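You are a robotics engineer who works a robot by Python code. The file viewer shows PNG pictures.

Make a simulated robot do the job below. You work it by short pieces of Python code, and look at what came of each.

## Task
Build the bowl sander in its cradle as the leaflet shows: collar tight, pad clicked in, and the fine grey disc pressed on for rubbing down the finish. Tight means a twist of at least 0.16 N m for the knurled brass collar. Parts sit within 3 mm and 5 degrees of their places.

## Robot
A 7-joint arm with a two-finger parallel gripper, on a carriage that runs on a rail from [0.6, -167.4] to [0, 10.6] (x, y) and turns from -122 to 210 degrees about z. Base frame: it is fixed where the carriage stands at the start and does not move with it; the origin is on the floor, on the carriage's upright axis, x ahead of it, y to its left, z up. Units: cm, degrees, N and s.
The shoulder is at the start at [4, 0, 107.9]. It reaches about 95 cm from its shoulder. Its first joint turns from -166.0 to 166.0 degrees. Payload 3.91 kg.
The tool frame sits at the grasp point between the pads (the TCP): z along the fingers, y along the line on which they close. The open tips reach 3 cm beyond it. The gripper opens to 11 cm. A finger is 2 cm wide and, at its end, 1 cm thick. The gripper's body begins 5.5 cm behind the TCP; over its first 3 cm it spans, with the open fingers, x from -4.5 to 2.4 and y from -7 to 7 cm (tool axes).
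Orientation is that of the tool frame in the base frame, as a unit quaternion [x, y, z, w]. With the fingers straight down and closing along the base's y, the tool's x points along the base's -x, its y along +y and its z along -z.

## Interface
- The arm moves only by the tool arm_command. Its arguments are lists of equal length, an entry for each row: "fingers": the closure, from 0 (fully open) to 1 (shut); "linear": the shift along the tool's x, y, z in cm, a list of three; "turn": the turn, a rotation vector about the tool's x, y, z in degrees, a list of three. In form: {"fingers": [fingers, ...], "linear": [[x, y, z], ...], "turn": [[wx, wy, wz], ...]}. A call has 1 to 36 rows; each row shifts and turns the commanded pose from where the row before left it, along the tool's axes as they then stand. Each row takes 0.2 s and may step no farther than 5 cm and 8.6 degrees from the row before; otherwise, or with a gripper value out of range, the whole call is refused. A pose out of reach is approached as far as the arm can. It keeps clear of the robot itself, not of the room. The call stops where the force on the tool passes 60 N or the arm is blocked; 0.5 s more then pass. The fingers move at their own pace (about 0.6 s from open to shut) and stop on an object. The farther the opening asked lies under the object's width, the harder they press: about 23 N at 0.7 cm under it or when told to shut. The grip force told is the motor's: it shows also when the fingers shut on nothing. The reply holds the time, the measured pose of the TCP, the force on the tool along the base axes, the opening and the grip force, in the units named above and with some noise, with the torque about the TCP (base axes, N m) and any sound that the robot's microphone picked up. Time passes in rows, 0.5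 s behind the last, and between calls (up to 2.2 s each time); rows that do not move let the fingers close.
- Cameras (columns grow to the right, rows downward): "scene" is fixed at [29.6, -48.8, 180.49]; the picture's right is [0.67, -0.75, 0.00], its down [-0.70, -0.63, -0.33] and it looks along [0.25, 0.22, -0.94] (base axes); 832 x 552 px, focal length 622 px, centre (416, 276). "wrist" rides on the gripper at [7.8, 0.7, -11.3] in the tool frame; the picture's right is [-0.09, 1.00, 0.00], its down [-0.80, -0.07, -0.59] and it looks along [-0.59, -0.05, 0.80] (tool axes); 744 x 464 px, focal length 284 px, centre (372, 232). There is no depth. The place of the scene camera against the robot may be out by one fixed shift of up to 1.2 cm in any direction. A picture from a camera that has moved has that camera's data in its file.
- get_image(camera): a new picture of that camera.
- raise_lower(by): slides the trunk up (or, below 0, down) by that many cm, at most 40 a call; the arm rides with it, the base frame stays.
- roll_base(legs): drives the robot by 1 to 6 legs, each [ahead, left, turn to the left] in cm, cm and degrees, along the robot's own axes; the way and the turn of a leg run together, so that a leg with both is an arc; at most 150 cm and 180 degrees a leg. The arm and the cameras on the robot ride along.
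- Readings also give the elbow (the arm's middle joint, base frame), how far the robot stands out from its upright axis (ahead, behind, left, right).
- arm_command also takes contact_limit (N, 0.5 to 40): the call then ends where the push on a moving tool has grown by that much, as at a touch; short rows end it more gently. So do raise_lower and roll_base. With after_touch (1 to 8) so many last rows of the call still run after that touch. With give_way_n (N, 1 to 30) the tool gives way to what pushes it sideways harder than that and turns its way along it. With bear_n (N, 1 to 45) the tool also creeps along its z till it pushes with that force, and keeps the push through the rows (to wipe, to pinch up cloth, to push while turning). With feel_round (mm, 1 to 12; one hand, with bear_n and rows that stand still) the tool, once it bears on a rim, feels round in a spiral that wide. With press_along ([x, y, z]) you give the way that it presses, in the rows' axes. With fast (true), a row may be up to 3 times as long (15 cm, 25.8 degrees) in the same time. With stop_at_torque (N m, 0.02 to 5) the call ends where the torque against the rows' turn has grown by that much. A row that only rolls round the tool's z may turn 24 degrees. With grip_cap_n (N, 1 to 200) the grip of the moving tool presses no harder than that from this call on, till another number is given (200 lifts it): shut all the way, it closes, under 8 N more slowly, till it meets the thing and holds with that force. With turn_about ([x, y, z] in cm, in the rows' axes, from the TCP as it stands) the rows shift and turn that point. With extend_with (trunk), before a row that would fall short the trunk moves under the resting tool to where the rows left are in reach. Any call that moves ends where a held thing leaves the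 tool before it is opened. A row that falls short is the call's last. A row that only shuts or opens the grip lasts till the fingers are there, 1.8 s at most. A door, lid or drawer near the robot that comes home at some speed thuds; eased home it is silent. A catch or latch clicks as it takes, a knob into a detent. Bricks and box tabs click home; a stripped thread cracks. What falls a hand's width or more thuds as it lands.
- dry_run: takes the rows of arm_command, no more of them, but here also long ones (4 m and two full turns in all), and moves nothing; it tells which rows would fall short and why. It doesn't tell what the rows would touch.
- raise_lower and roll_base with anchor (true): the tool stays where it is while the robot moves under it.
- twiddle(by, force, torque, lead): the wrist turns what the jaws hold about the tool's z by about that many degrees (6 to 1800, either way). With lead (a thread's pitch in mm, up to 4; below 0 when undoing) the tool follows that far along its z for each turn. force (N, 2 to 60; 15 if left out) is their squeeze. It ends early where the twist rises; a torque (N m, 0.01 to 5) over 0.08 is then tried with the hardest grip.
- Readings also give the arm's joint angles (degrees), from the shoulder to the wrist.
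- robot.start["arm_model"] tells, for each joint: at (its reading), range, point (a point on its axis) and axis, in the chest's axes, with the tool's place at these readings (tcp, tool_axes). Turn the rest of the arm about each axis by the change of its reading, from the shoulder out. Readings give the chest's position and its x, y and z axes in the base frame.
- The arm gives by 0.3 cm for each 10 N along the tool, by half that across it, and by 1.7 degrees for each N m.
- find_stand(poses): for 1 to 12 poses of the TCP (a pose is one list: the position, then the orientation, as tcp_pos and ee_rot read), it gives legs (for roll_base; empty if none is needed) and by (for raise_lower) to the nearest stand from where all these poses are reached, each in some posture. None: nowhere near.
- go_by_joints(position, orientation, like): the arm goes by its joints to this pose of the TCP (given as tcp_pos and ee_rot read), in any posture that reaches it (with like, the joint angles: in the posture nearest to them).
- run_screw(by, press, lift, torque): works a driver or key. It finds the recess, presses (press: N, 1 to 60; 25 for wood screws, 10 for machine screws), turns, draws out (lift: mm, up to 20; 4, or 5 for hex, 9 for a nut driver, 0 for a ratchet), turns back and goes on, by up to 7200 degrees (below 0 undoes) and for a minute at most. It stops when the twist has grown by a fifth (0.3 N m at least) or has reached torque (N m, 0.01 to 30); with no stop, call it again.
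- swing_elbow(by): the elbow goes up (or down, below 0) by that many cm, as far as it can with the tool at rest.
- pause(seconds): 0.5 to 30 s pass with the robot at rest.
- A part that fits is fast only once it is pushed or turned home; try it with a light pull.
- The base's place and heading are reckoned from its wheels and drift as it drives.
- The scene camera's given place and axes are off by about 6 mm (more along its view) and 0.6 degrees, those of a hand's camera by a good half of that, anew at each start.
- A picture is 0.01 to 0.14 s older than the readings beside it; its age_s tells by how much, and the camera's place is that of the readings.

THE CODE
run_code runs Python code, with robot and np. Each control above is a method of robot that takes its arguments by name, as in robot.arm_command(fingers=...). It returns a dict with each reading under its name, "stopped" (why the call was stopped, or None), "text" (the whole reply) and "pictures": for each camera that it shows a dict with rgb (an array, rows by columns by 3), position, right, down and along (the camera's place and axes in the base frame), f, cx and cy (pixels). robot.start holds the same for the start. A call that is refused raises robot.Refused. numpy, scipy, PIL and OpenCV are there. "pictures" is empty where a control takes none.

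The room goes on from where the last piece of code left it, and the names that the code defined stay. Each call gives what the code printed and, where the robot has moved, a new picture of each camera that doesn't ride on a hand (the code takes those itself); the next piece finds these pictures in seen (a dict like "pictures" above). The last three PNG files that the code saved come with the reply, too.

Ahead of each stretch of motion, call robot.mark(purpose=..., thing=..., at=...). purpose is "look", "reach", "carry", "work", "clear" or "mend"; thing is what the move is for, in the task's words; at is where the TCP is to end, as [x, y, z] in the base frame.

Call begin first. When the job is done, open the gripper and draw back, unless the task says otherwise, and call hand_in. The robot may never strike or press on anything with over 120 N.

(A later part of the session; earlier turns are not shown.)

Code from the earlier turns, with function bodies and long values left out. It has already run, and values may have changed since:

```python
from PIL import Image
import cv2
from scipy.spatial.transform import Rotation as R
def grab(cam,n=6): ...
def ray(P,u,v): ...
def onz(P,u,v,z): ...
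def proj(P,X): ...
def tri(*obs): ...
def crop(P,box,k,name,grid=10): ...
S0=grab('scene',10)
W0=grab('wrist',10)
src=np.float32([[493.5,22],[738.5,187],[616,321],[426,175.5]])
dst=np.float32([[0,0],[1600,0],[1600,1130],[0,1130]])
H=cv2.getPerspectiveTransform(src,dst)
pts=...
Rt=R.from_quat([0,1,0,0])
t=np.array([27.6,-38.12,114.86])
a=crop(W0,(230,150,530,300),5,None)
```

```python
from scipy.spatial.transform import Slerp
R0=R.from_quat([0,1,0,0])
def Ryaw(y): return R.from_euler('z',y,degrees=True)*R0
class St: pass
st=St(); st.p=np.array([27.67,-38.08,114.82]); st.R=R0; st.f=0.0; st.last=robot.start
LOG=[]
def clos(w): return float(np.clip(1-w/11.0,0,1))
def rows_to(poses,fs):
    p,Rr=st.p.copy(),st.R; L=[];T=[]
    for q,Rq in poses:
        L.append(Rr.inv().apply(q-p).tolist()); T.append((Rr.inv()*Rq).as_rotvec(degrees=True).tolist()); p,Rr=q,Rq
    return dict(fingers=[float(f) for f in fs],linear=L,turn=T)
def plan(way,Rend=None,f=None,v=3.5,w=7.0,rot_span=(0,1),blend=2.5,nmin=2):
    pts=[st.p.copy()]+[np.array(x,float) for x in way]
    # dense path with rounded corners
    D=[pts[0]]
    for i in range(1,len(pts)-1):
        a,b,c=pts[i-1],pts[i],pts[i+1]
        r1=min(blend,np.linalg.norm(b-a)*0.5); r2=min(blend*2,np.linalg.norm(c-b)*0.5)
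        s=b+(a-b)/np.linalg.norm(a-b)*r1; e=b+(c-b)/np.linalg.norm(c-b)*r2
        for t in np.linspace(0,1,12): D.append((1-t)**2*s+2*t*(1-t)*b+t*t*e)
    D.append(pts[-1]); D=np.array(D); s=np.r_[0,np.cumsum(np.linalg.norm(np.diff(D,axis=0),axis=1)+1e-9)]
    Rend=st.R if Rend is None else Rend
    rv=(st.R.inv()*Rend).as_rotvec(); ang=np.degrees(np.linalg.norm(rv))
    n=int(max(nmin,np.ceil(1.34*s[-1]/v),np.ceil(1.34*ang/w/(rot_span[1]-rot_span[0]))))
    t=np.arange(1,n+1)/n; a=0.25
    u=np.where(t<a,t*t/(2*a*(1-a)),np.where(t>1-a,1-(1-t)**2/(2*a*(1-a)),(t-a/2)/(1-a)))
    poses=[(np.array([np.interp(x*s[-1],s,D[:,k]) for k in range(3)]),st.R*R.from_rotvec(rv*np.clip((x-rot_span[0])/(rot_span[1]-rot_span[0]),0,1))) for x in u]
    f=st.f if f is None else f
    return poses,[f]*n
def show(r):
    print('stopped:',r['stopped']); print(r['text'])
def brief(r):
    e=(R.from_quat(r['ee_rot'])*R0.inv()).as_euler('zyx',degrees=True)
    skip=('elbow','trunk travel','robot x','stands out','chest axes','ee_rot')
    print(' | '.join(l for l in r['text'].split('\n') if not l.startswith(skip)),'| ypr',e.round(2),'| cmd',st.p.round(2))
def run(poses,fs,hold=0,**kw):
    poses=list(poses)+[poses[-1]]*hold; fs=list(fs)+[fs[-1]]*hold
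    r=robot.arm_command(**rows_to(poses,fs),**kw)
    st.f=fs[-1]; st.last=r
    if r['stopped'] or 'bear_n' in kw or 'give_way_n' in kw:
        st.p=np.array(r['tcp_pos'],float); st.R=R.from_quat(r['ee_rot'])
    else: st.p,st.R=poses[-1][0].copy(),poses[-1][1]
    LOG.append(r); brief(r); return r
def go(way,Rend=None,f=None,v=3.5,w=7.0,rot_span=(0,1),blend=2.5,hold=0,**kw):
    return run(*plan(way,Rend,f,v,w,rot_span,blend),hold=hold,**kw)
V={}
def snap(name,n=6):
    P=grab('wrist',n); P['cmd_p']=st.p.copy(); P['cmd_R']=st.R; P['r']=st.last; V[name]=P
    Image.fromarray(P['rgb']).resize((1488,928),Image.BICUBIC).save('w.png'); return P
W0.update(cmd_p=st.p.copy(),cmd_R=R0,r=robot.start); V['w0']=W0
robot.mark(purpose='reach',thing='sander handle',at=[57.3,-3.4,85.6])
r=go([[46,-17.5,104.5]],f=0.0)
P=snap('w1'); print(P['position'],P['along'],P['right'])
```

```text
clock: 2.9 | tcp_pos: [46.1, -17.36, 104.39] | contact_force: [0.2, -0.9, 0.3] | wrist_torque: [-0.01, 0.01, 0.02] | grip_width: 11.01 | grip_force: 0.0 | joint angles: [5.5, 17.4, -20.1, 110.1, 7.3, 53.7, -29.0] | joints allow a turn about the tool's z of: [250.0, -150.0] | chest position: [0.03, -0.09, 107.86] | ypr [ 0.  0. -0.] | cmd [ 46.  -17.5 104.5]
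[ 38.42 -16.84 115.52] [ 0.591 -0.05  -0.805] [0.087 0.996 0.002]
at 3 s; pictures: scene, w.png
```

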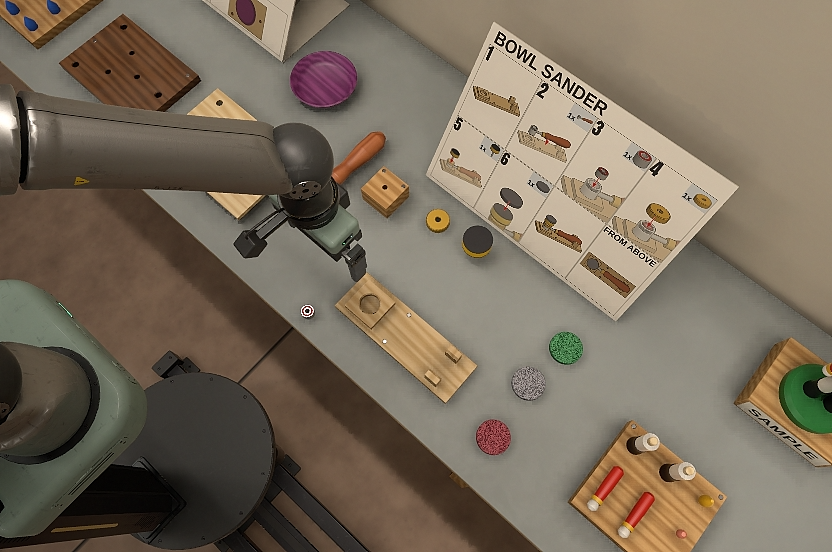

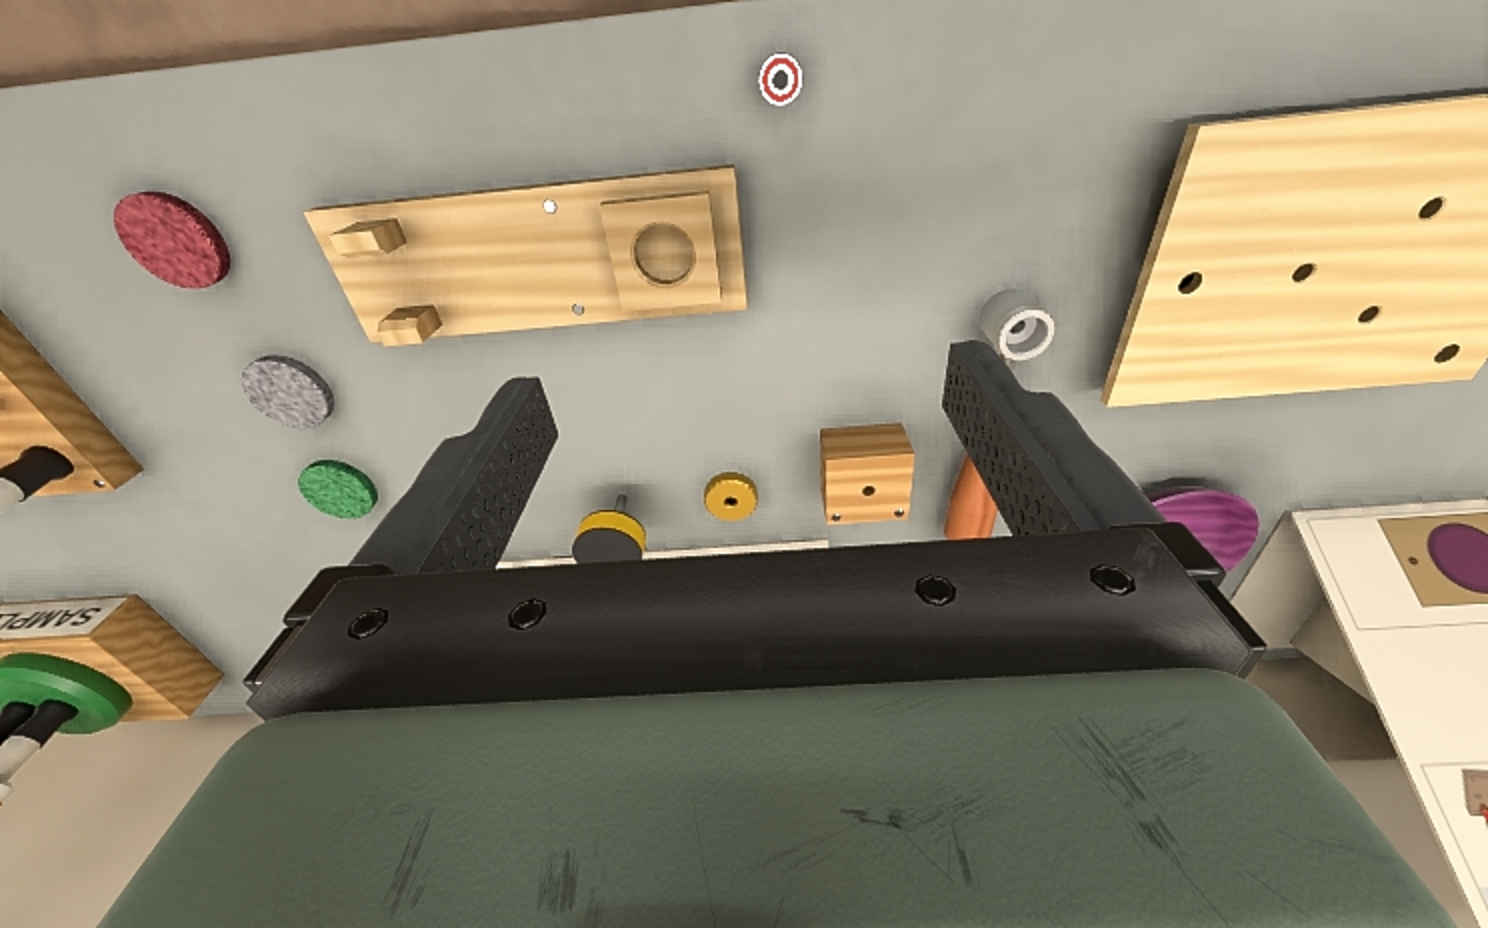

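```python
S1=grab('scene',4)
r=go([[57.0,-3.4,95.0]],f=clos(6))
P=snap('w2'); print(P['position'],P['along'],P['right'])
crop(V['w1'],(270,200,470,290),8,'a.png')
crop(V['w1'],(140,60,400,190),6,'b.png')
```

```text
clock: 4.8 | tcp_pos: [56.91, -3.18, 95.01] | contact_force: [0.5, 0.1, 1.2] | wrist_torque: [0.01, 0.02, 0.01] | grip_width: 6.06 | grip_force: 0.1 | joint angles: [-6.9, 34.4, -13.8, 99.6, 10.4, 47.4, -11.7] | joints allow a turn about the tool's z of: [220.0, -210.0] | chest position: [0.02, -0.09, 107.86] | ypr [ 0.    0.11 -0.11] | cmd [57.  -3.4 95. ]
[ 49.26  -2.67 106.34] [ 0.59  -0.054 -0.806] [ 0.089  0.996 -0.003]
at 5 s; pictures: scene, w.png, a.png, b.png
```

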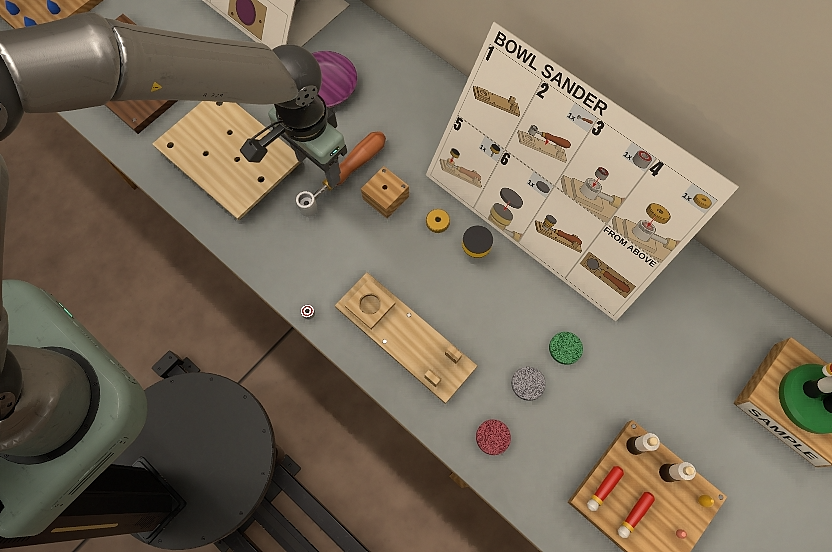

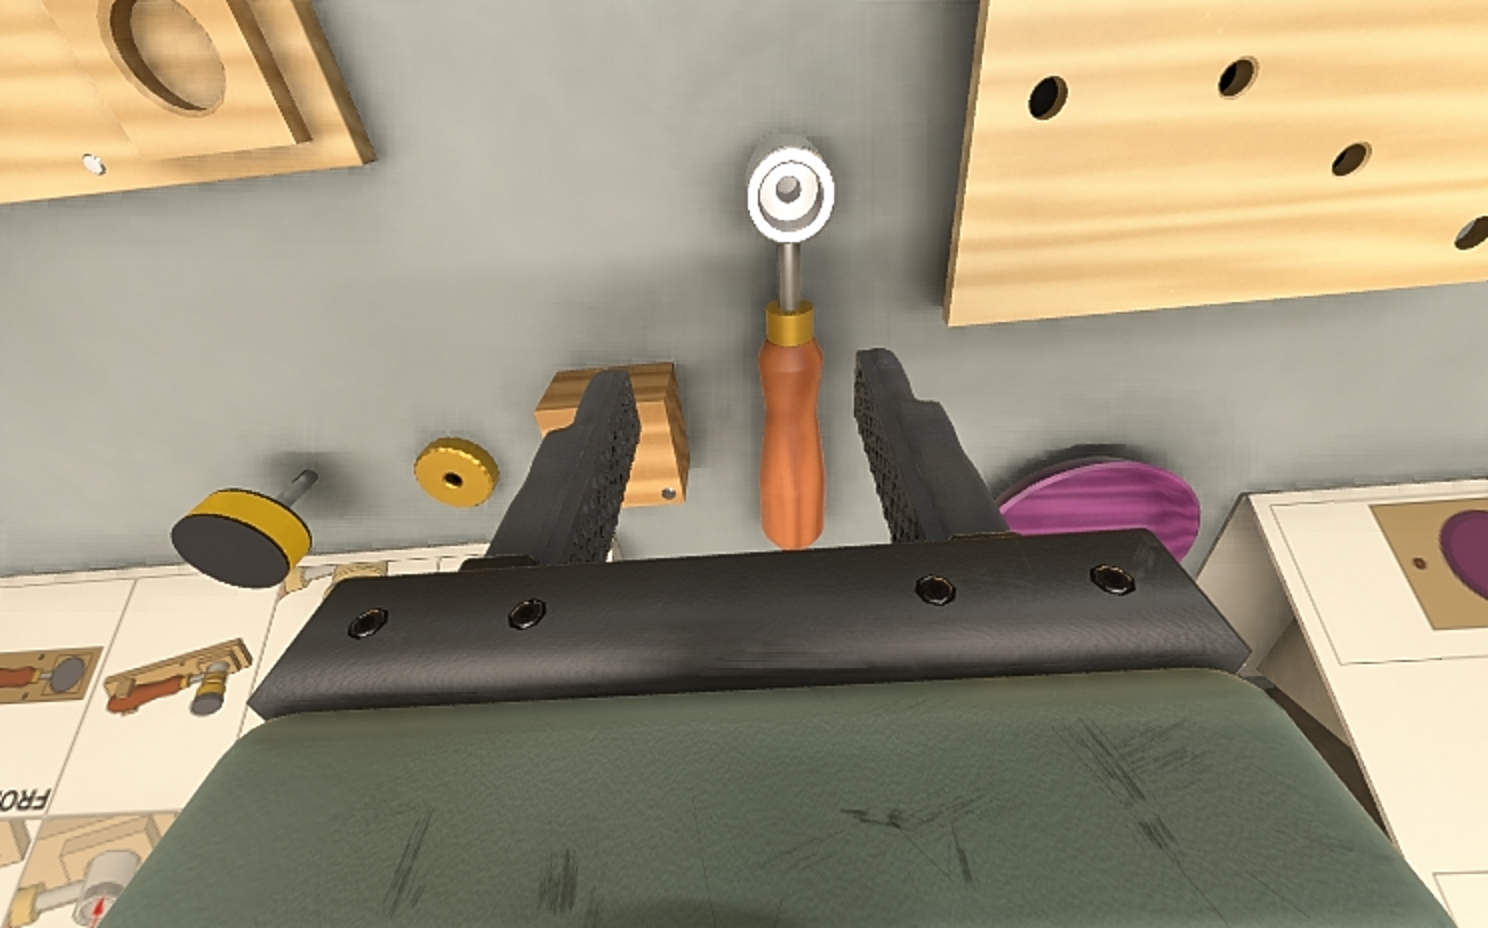

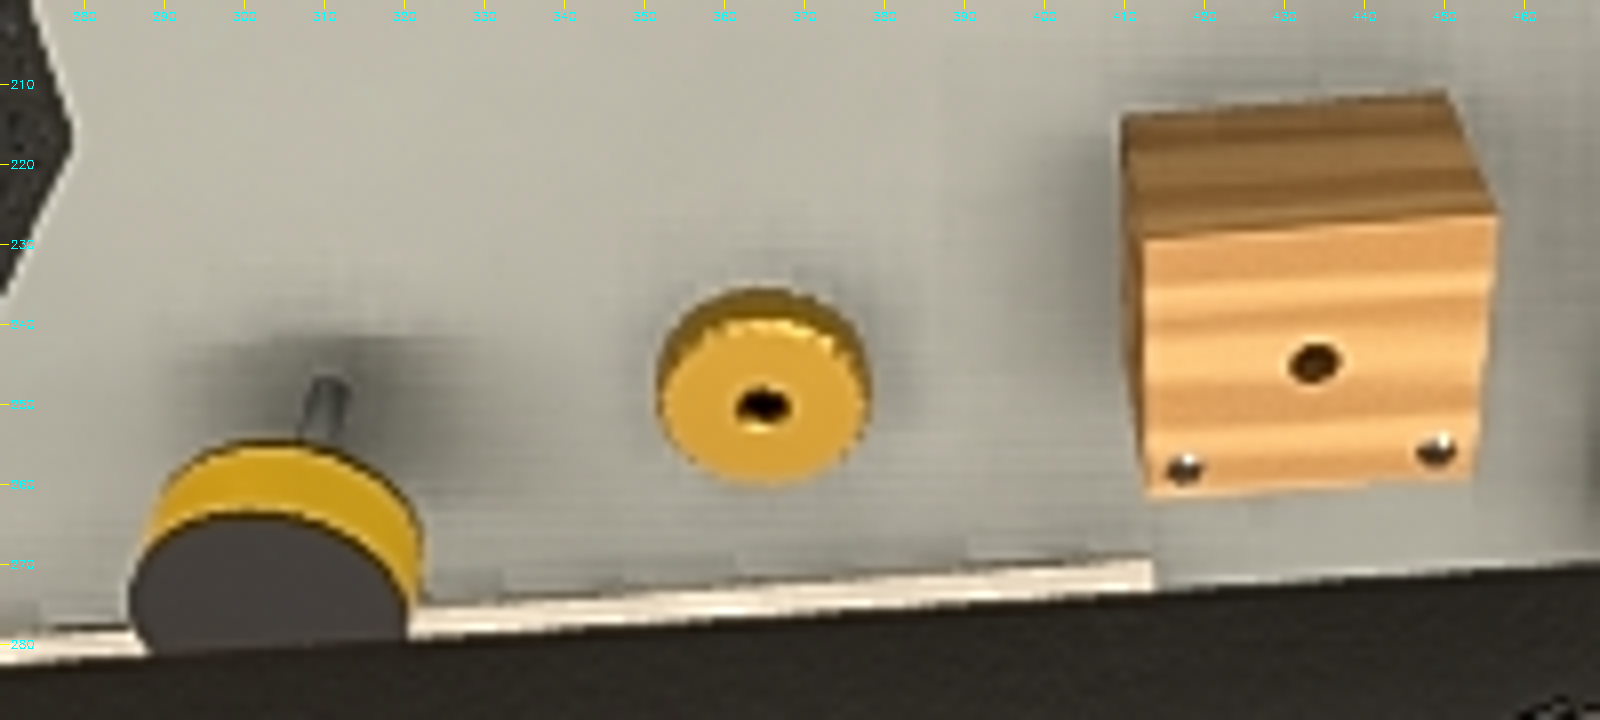

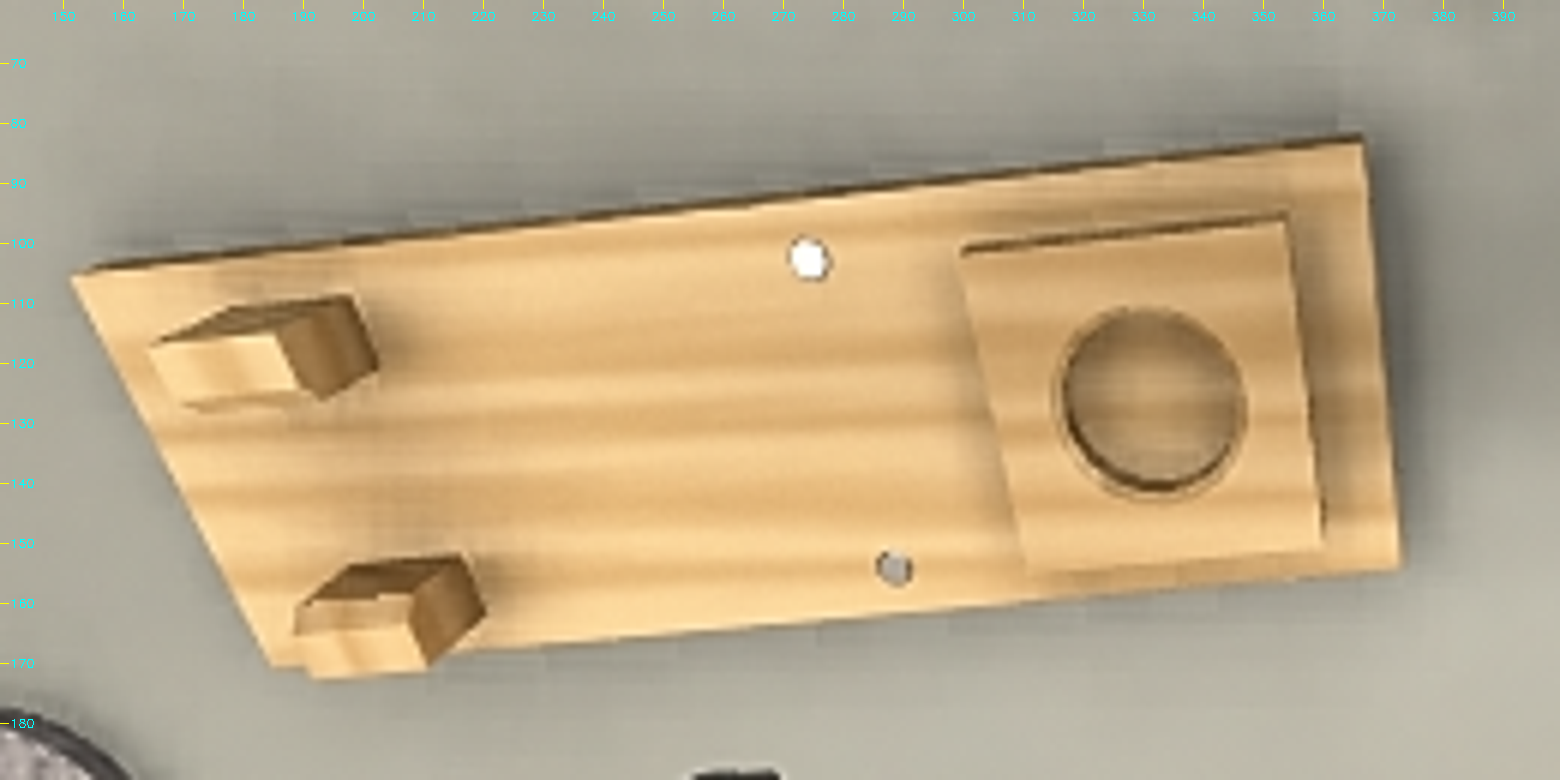

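```python
crop(V['w2'],(260,55,500,285),6,'a.png')
crop(V['w2'],(20,0,200,110),8,'b.png')
crop(V['w2'],(75,200,265,300),8,'c.png')
```

```text
at 5 s; pictures: a.png, b.png, c.png
```

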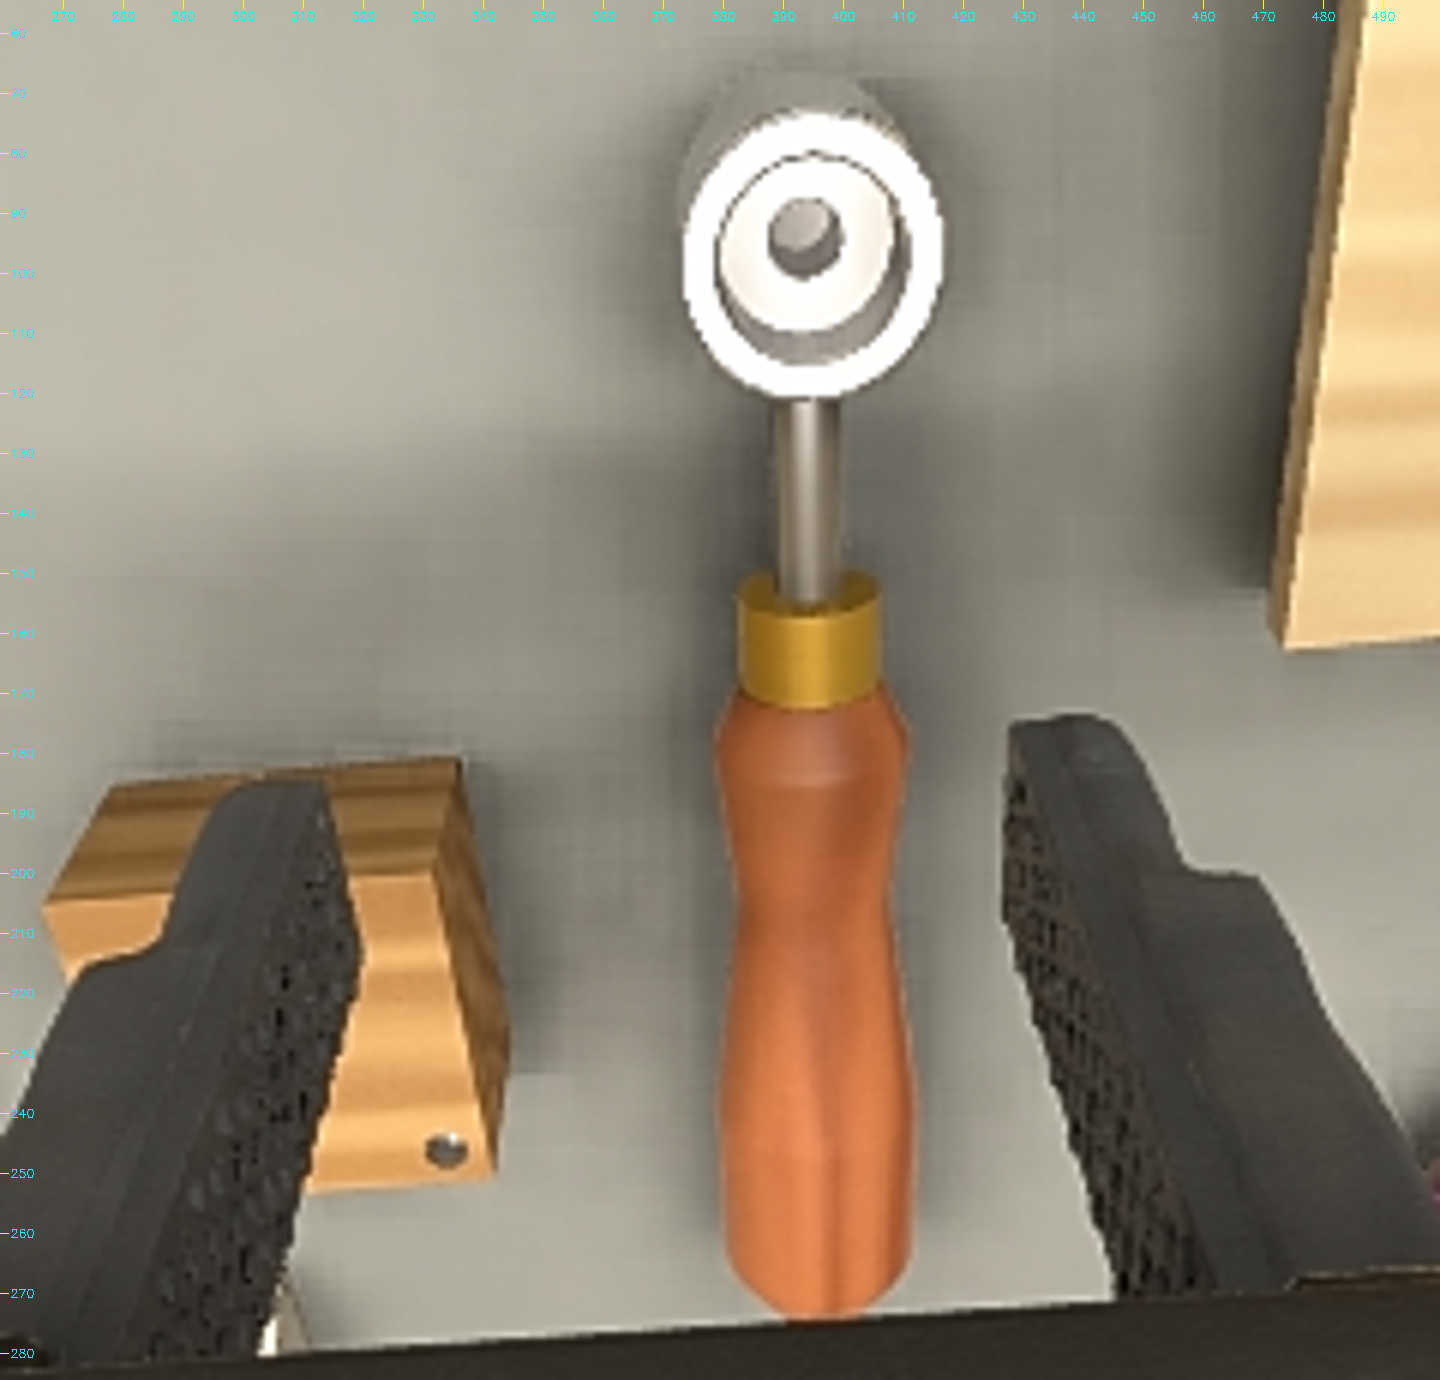

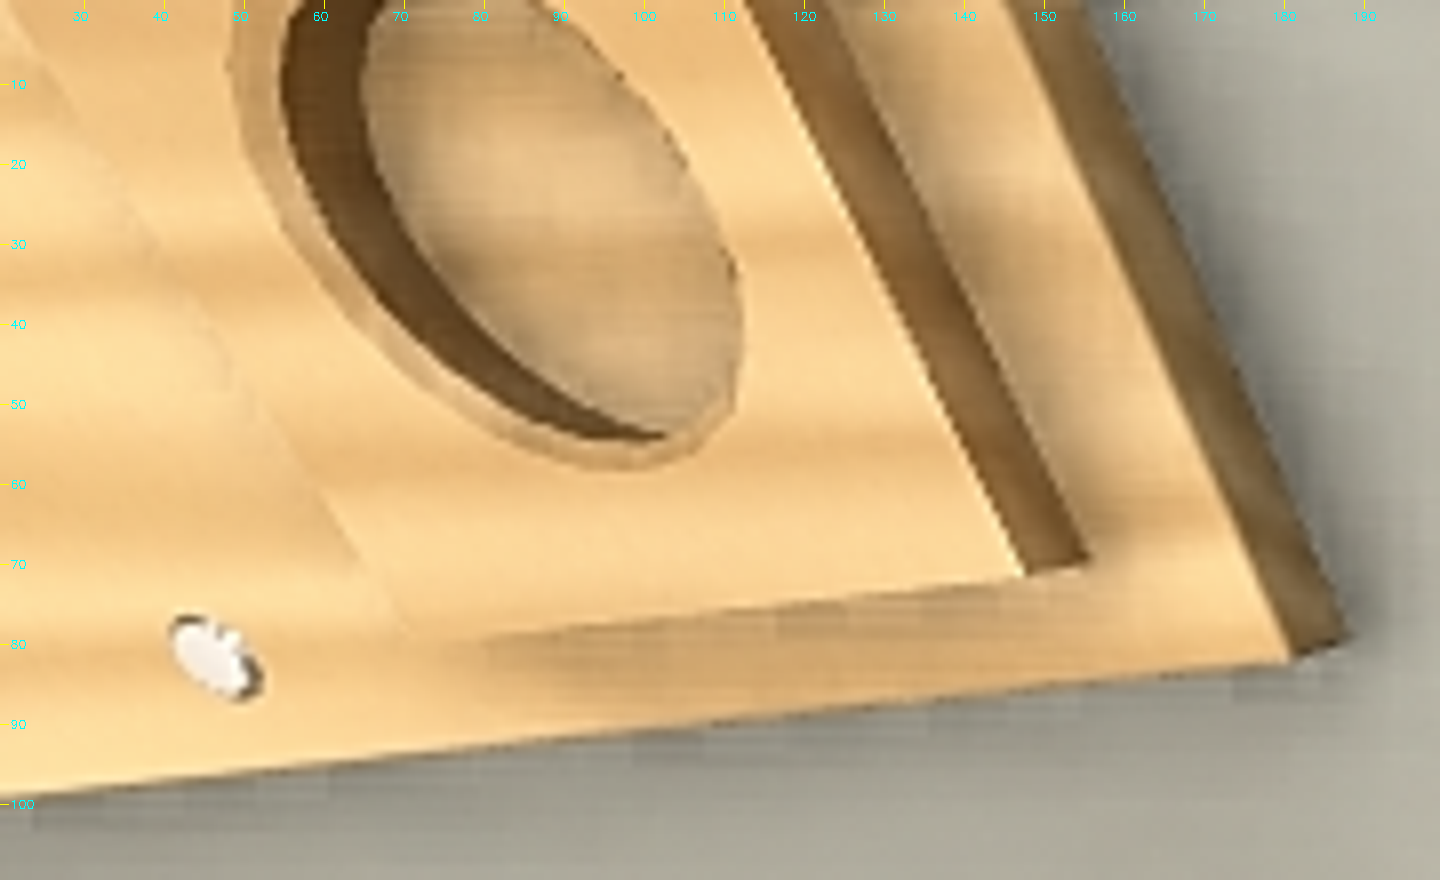

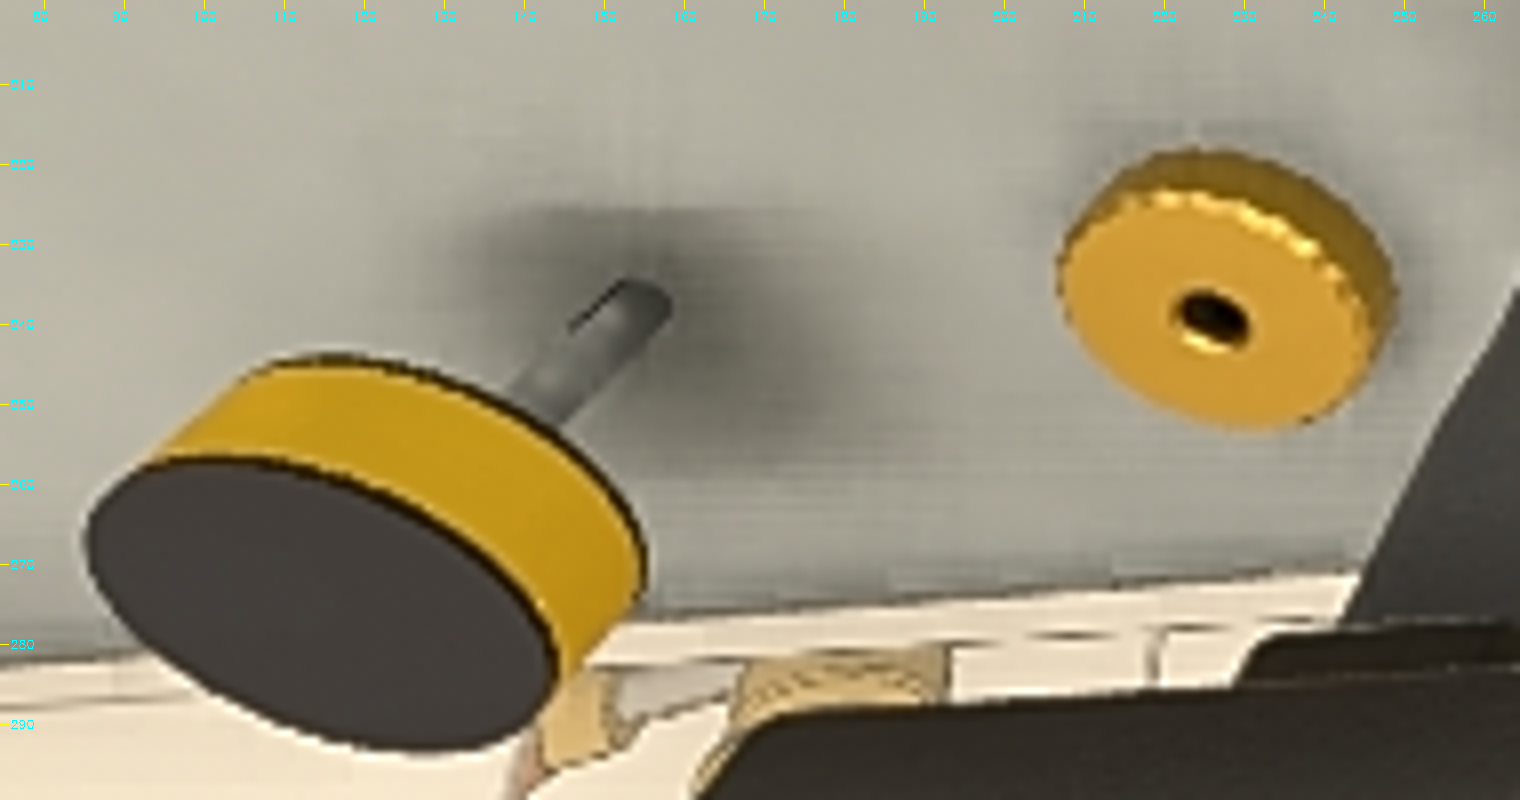

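```python
crop(V['w2'],(460,0,744,180),5,'a.png')
crop(V['w1'],(480,50,744,220),6,'b.png')
crop(S0,(145,80,315,230),8,'c.png')
```

```text
at 5 s; pictures: a.png, b.png, c.png
```

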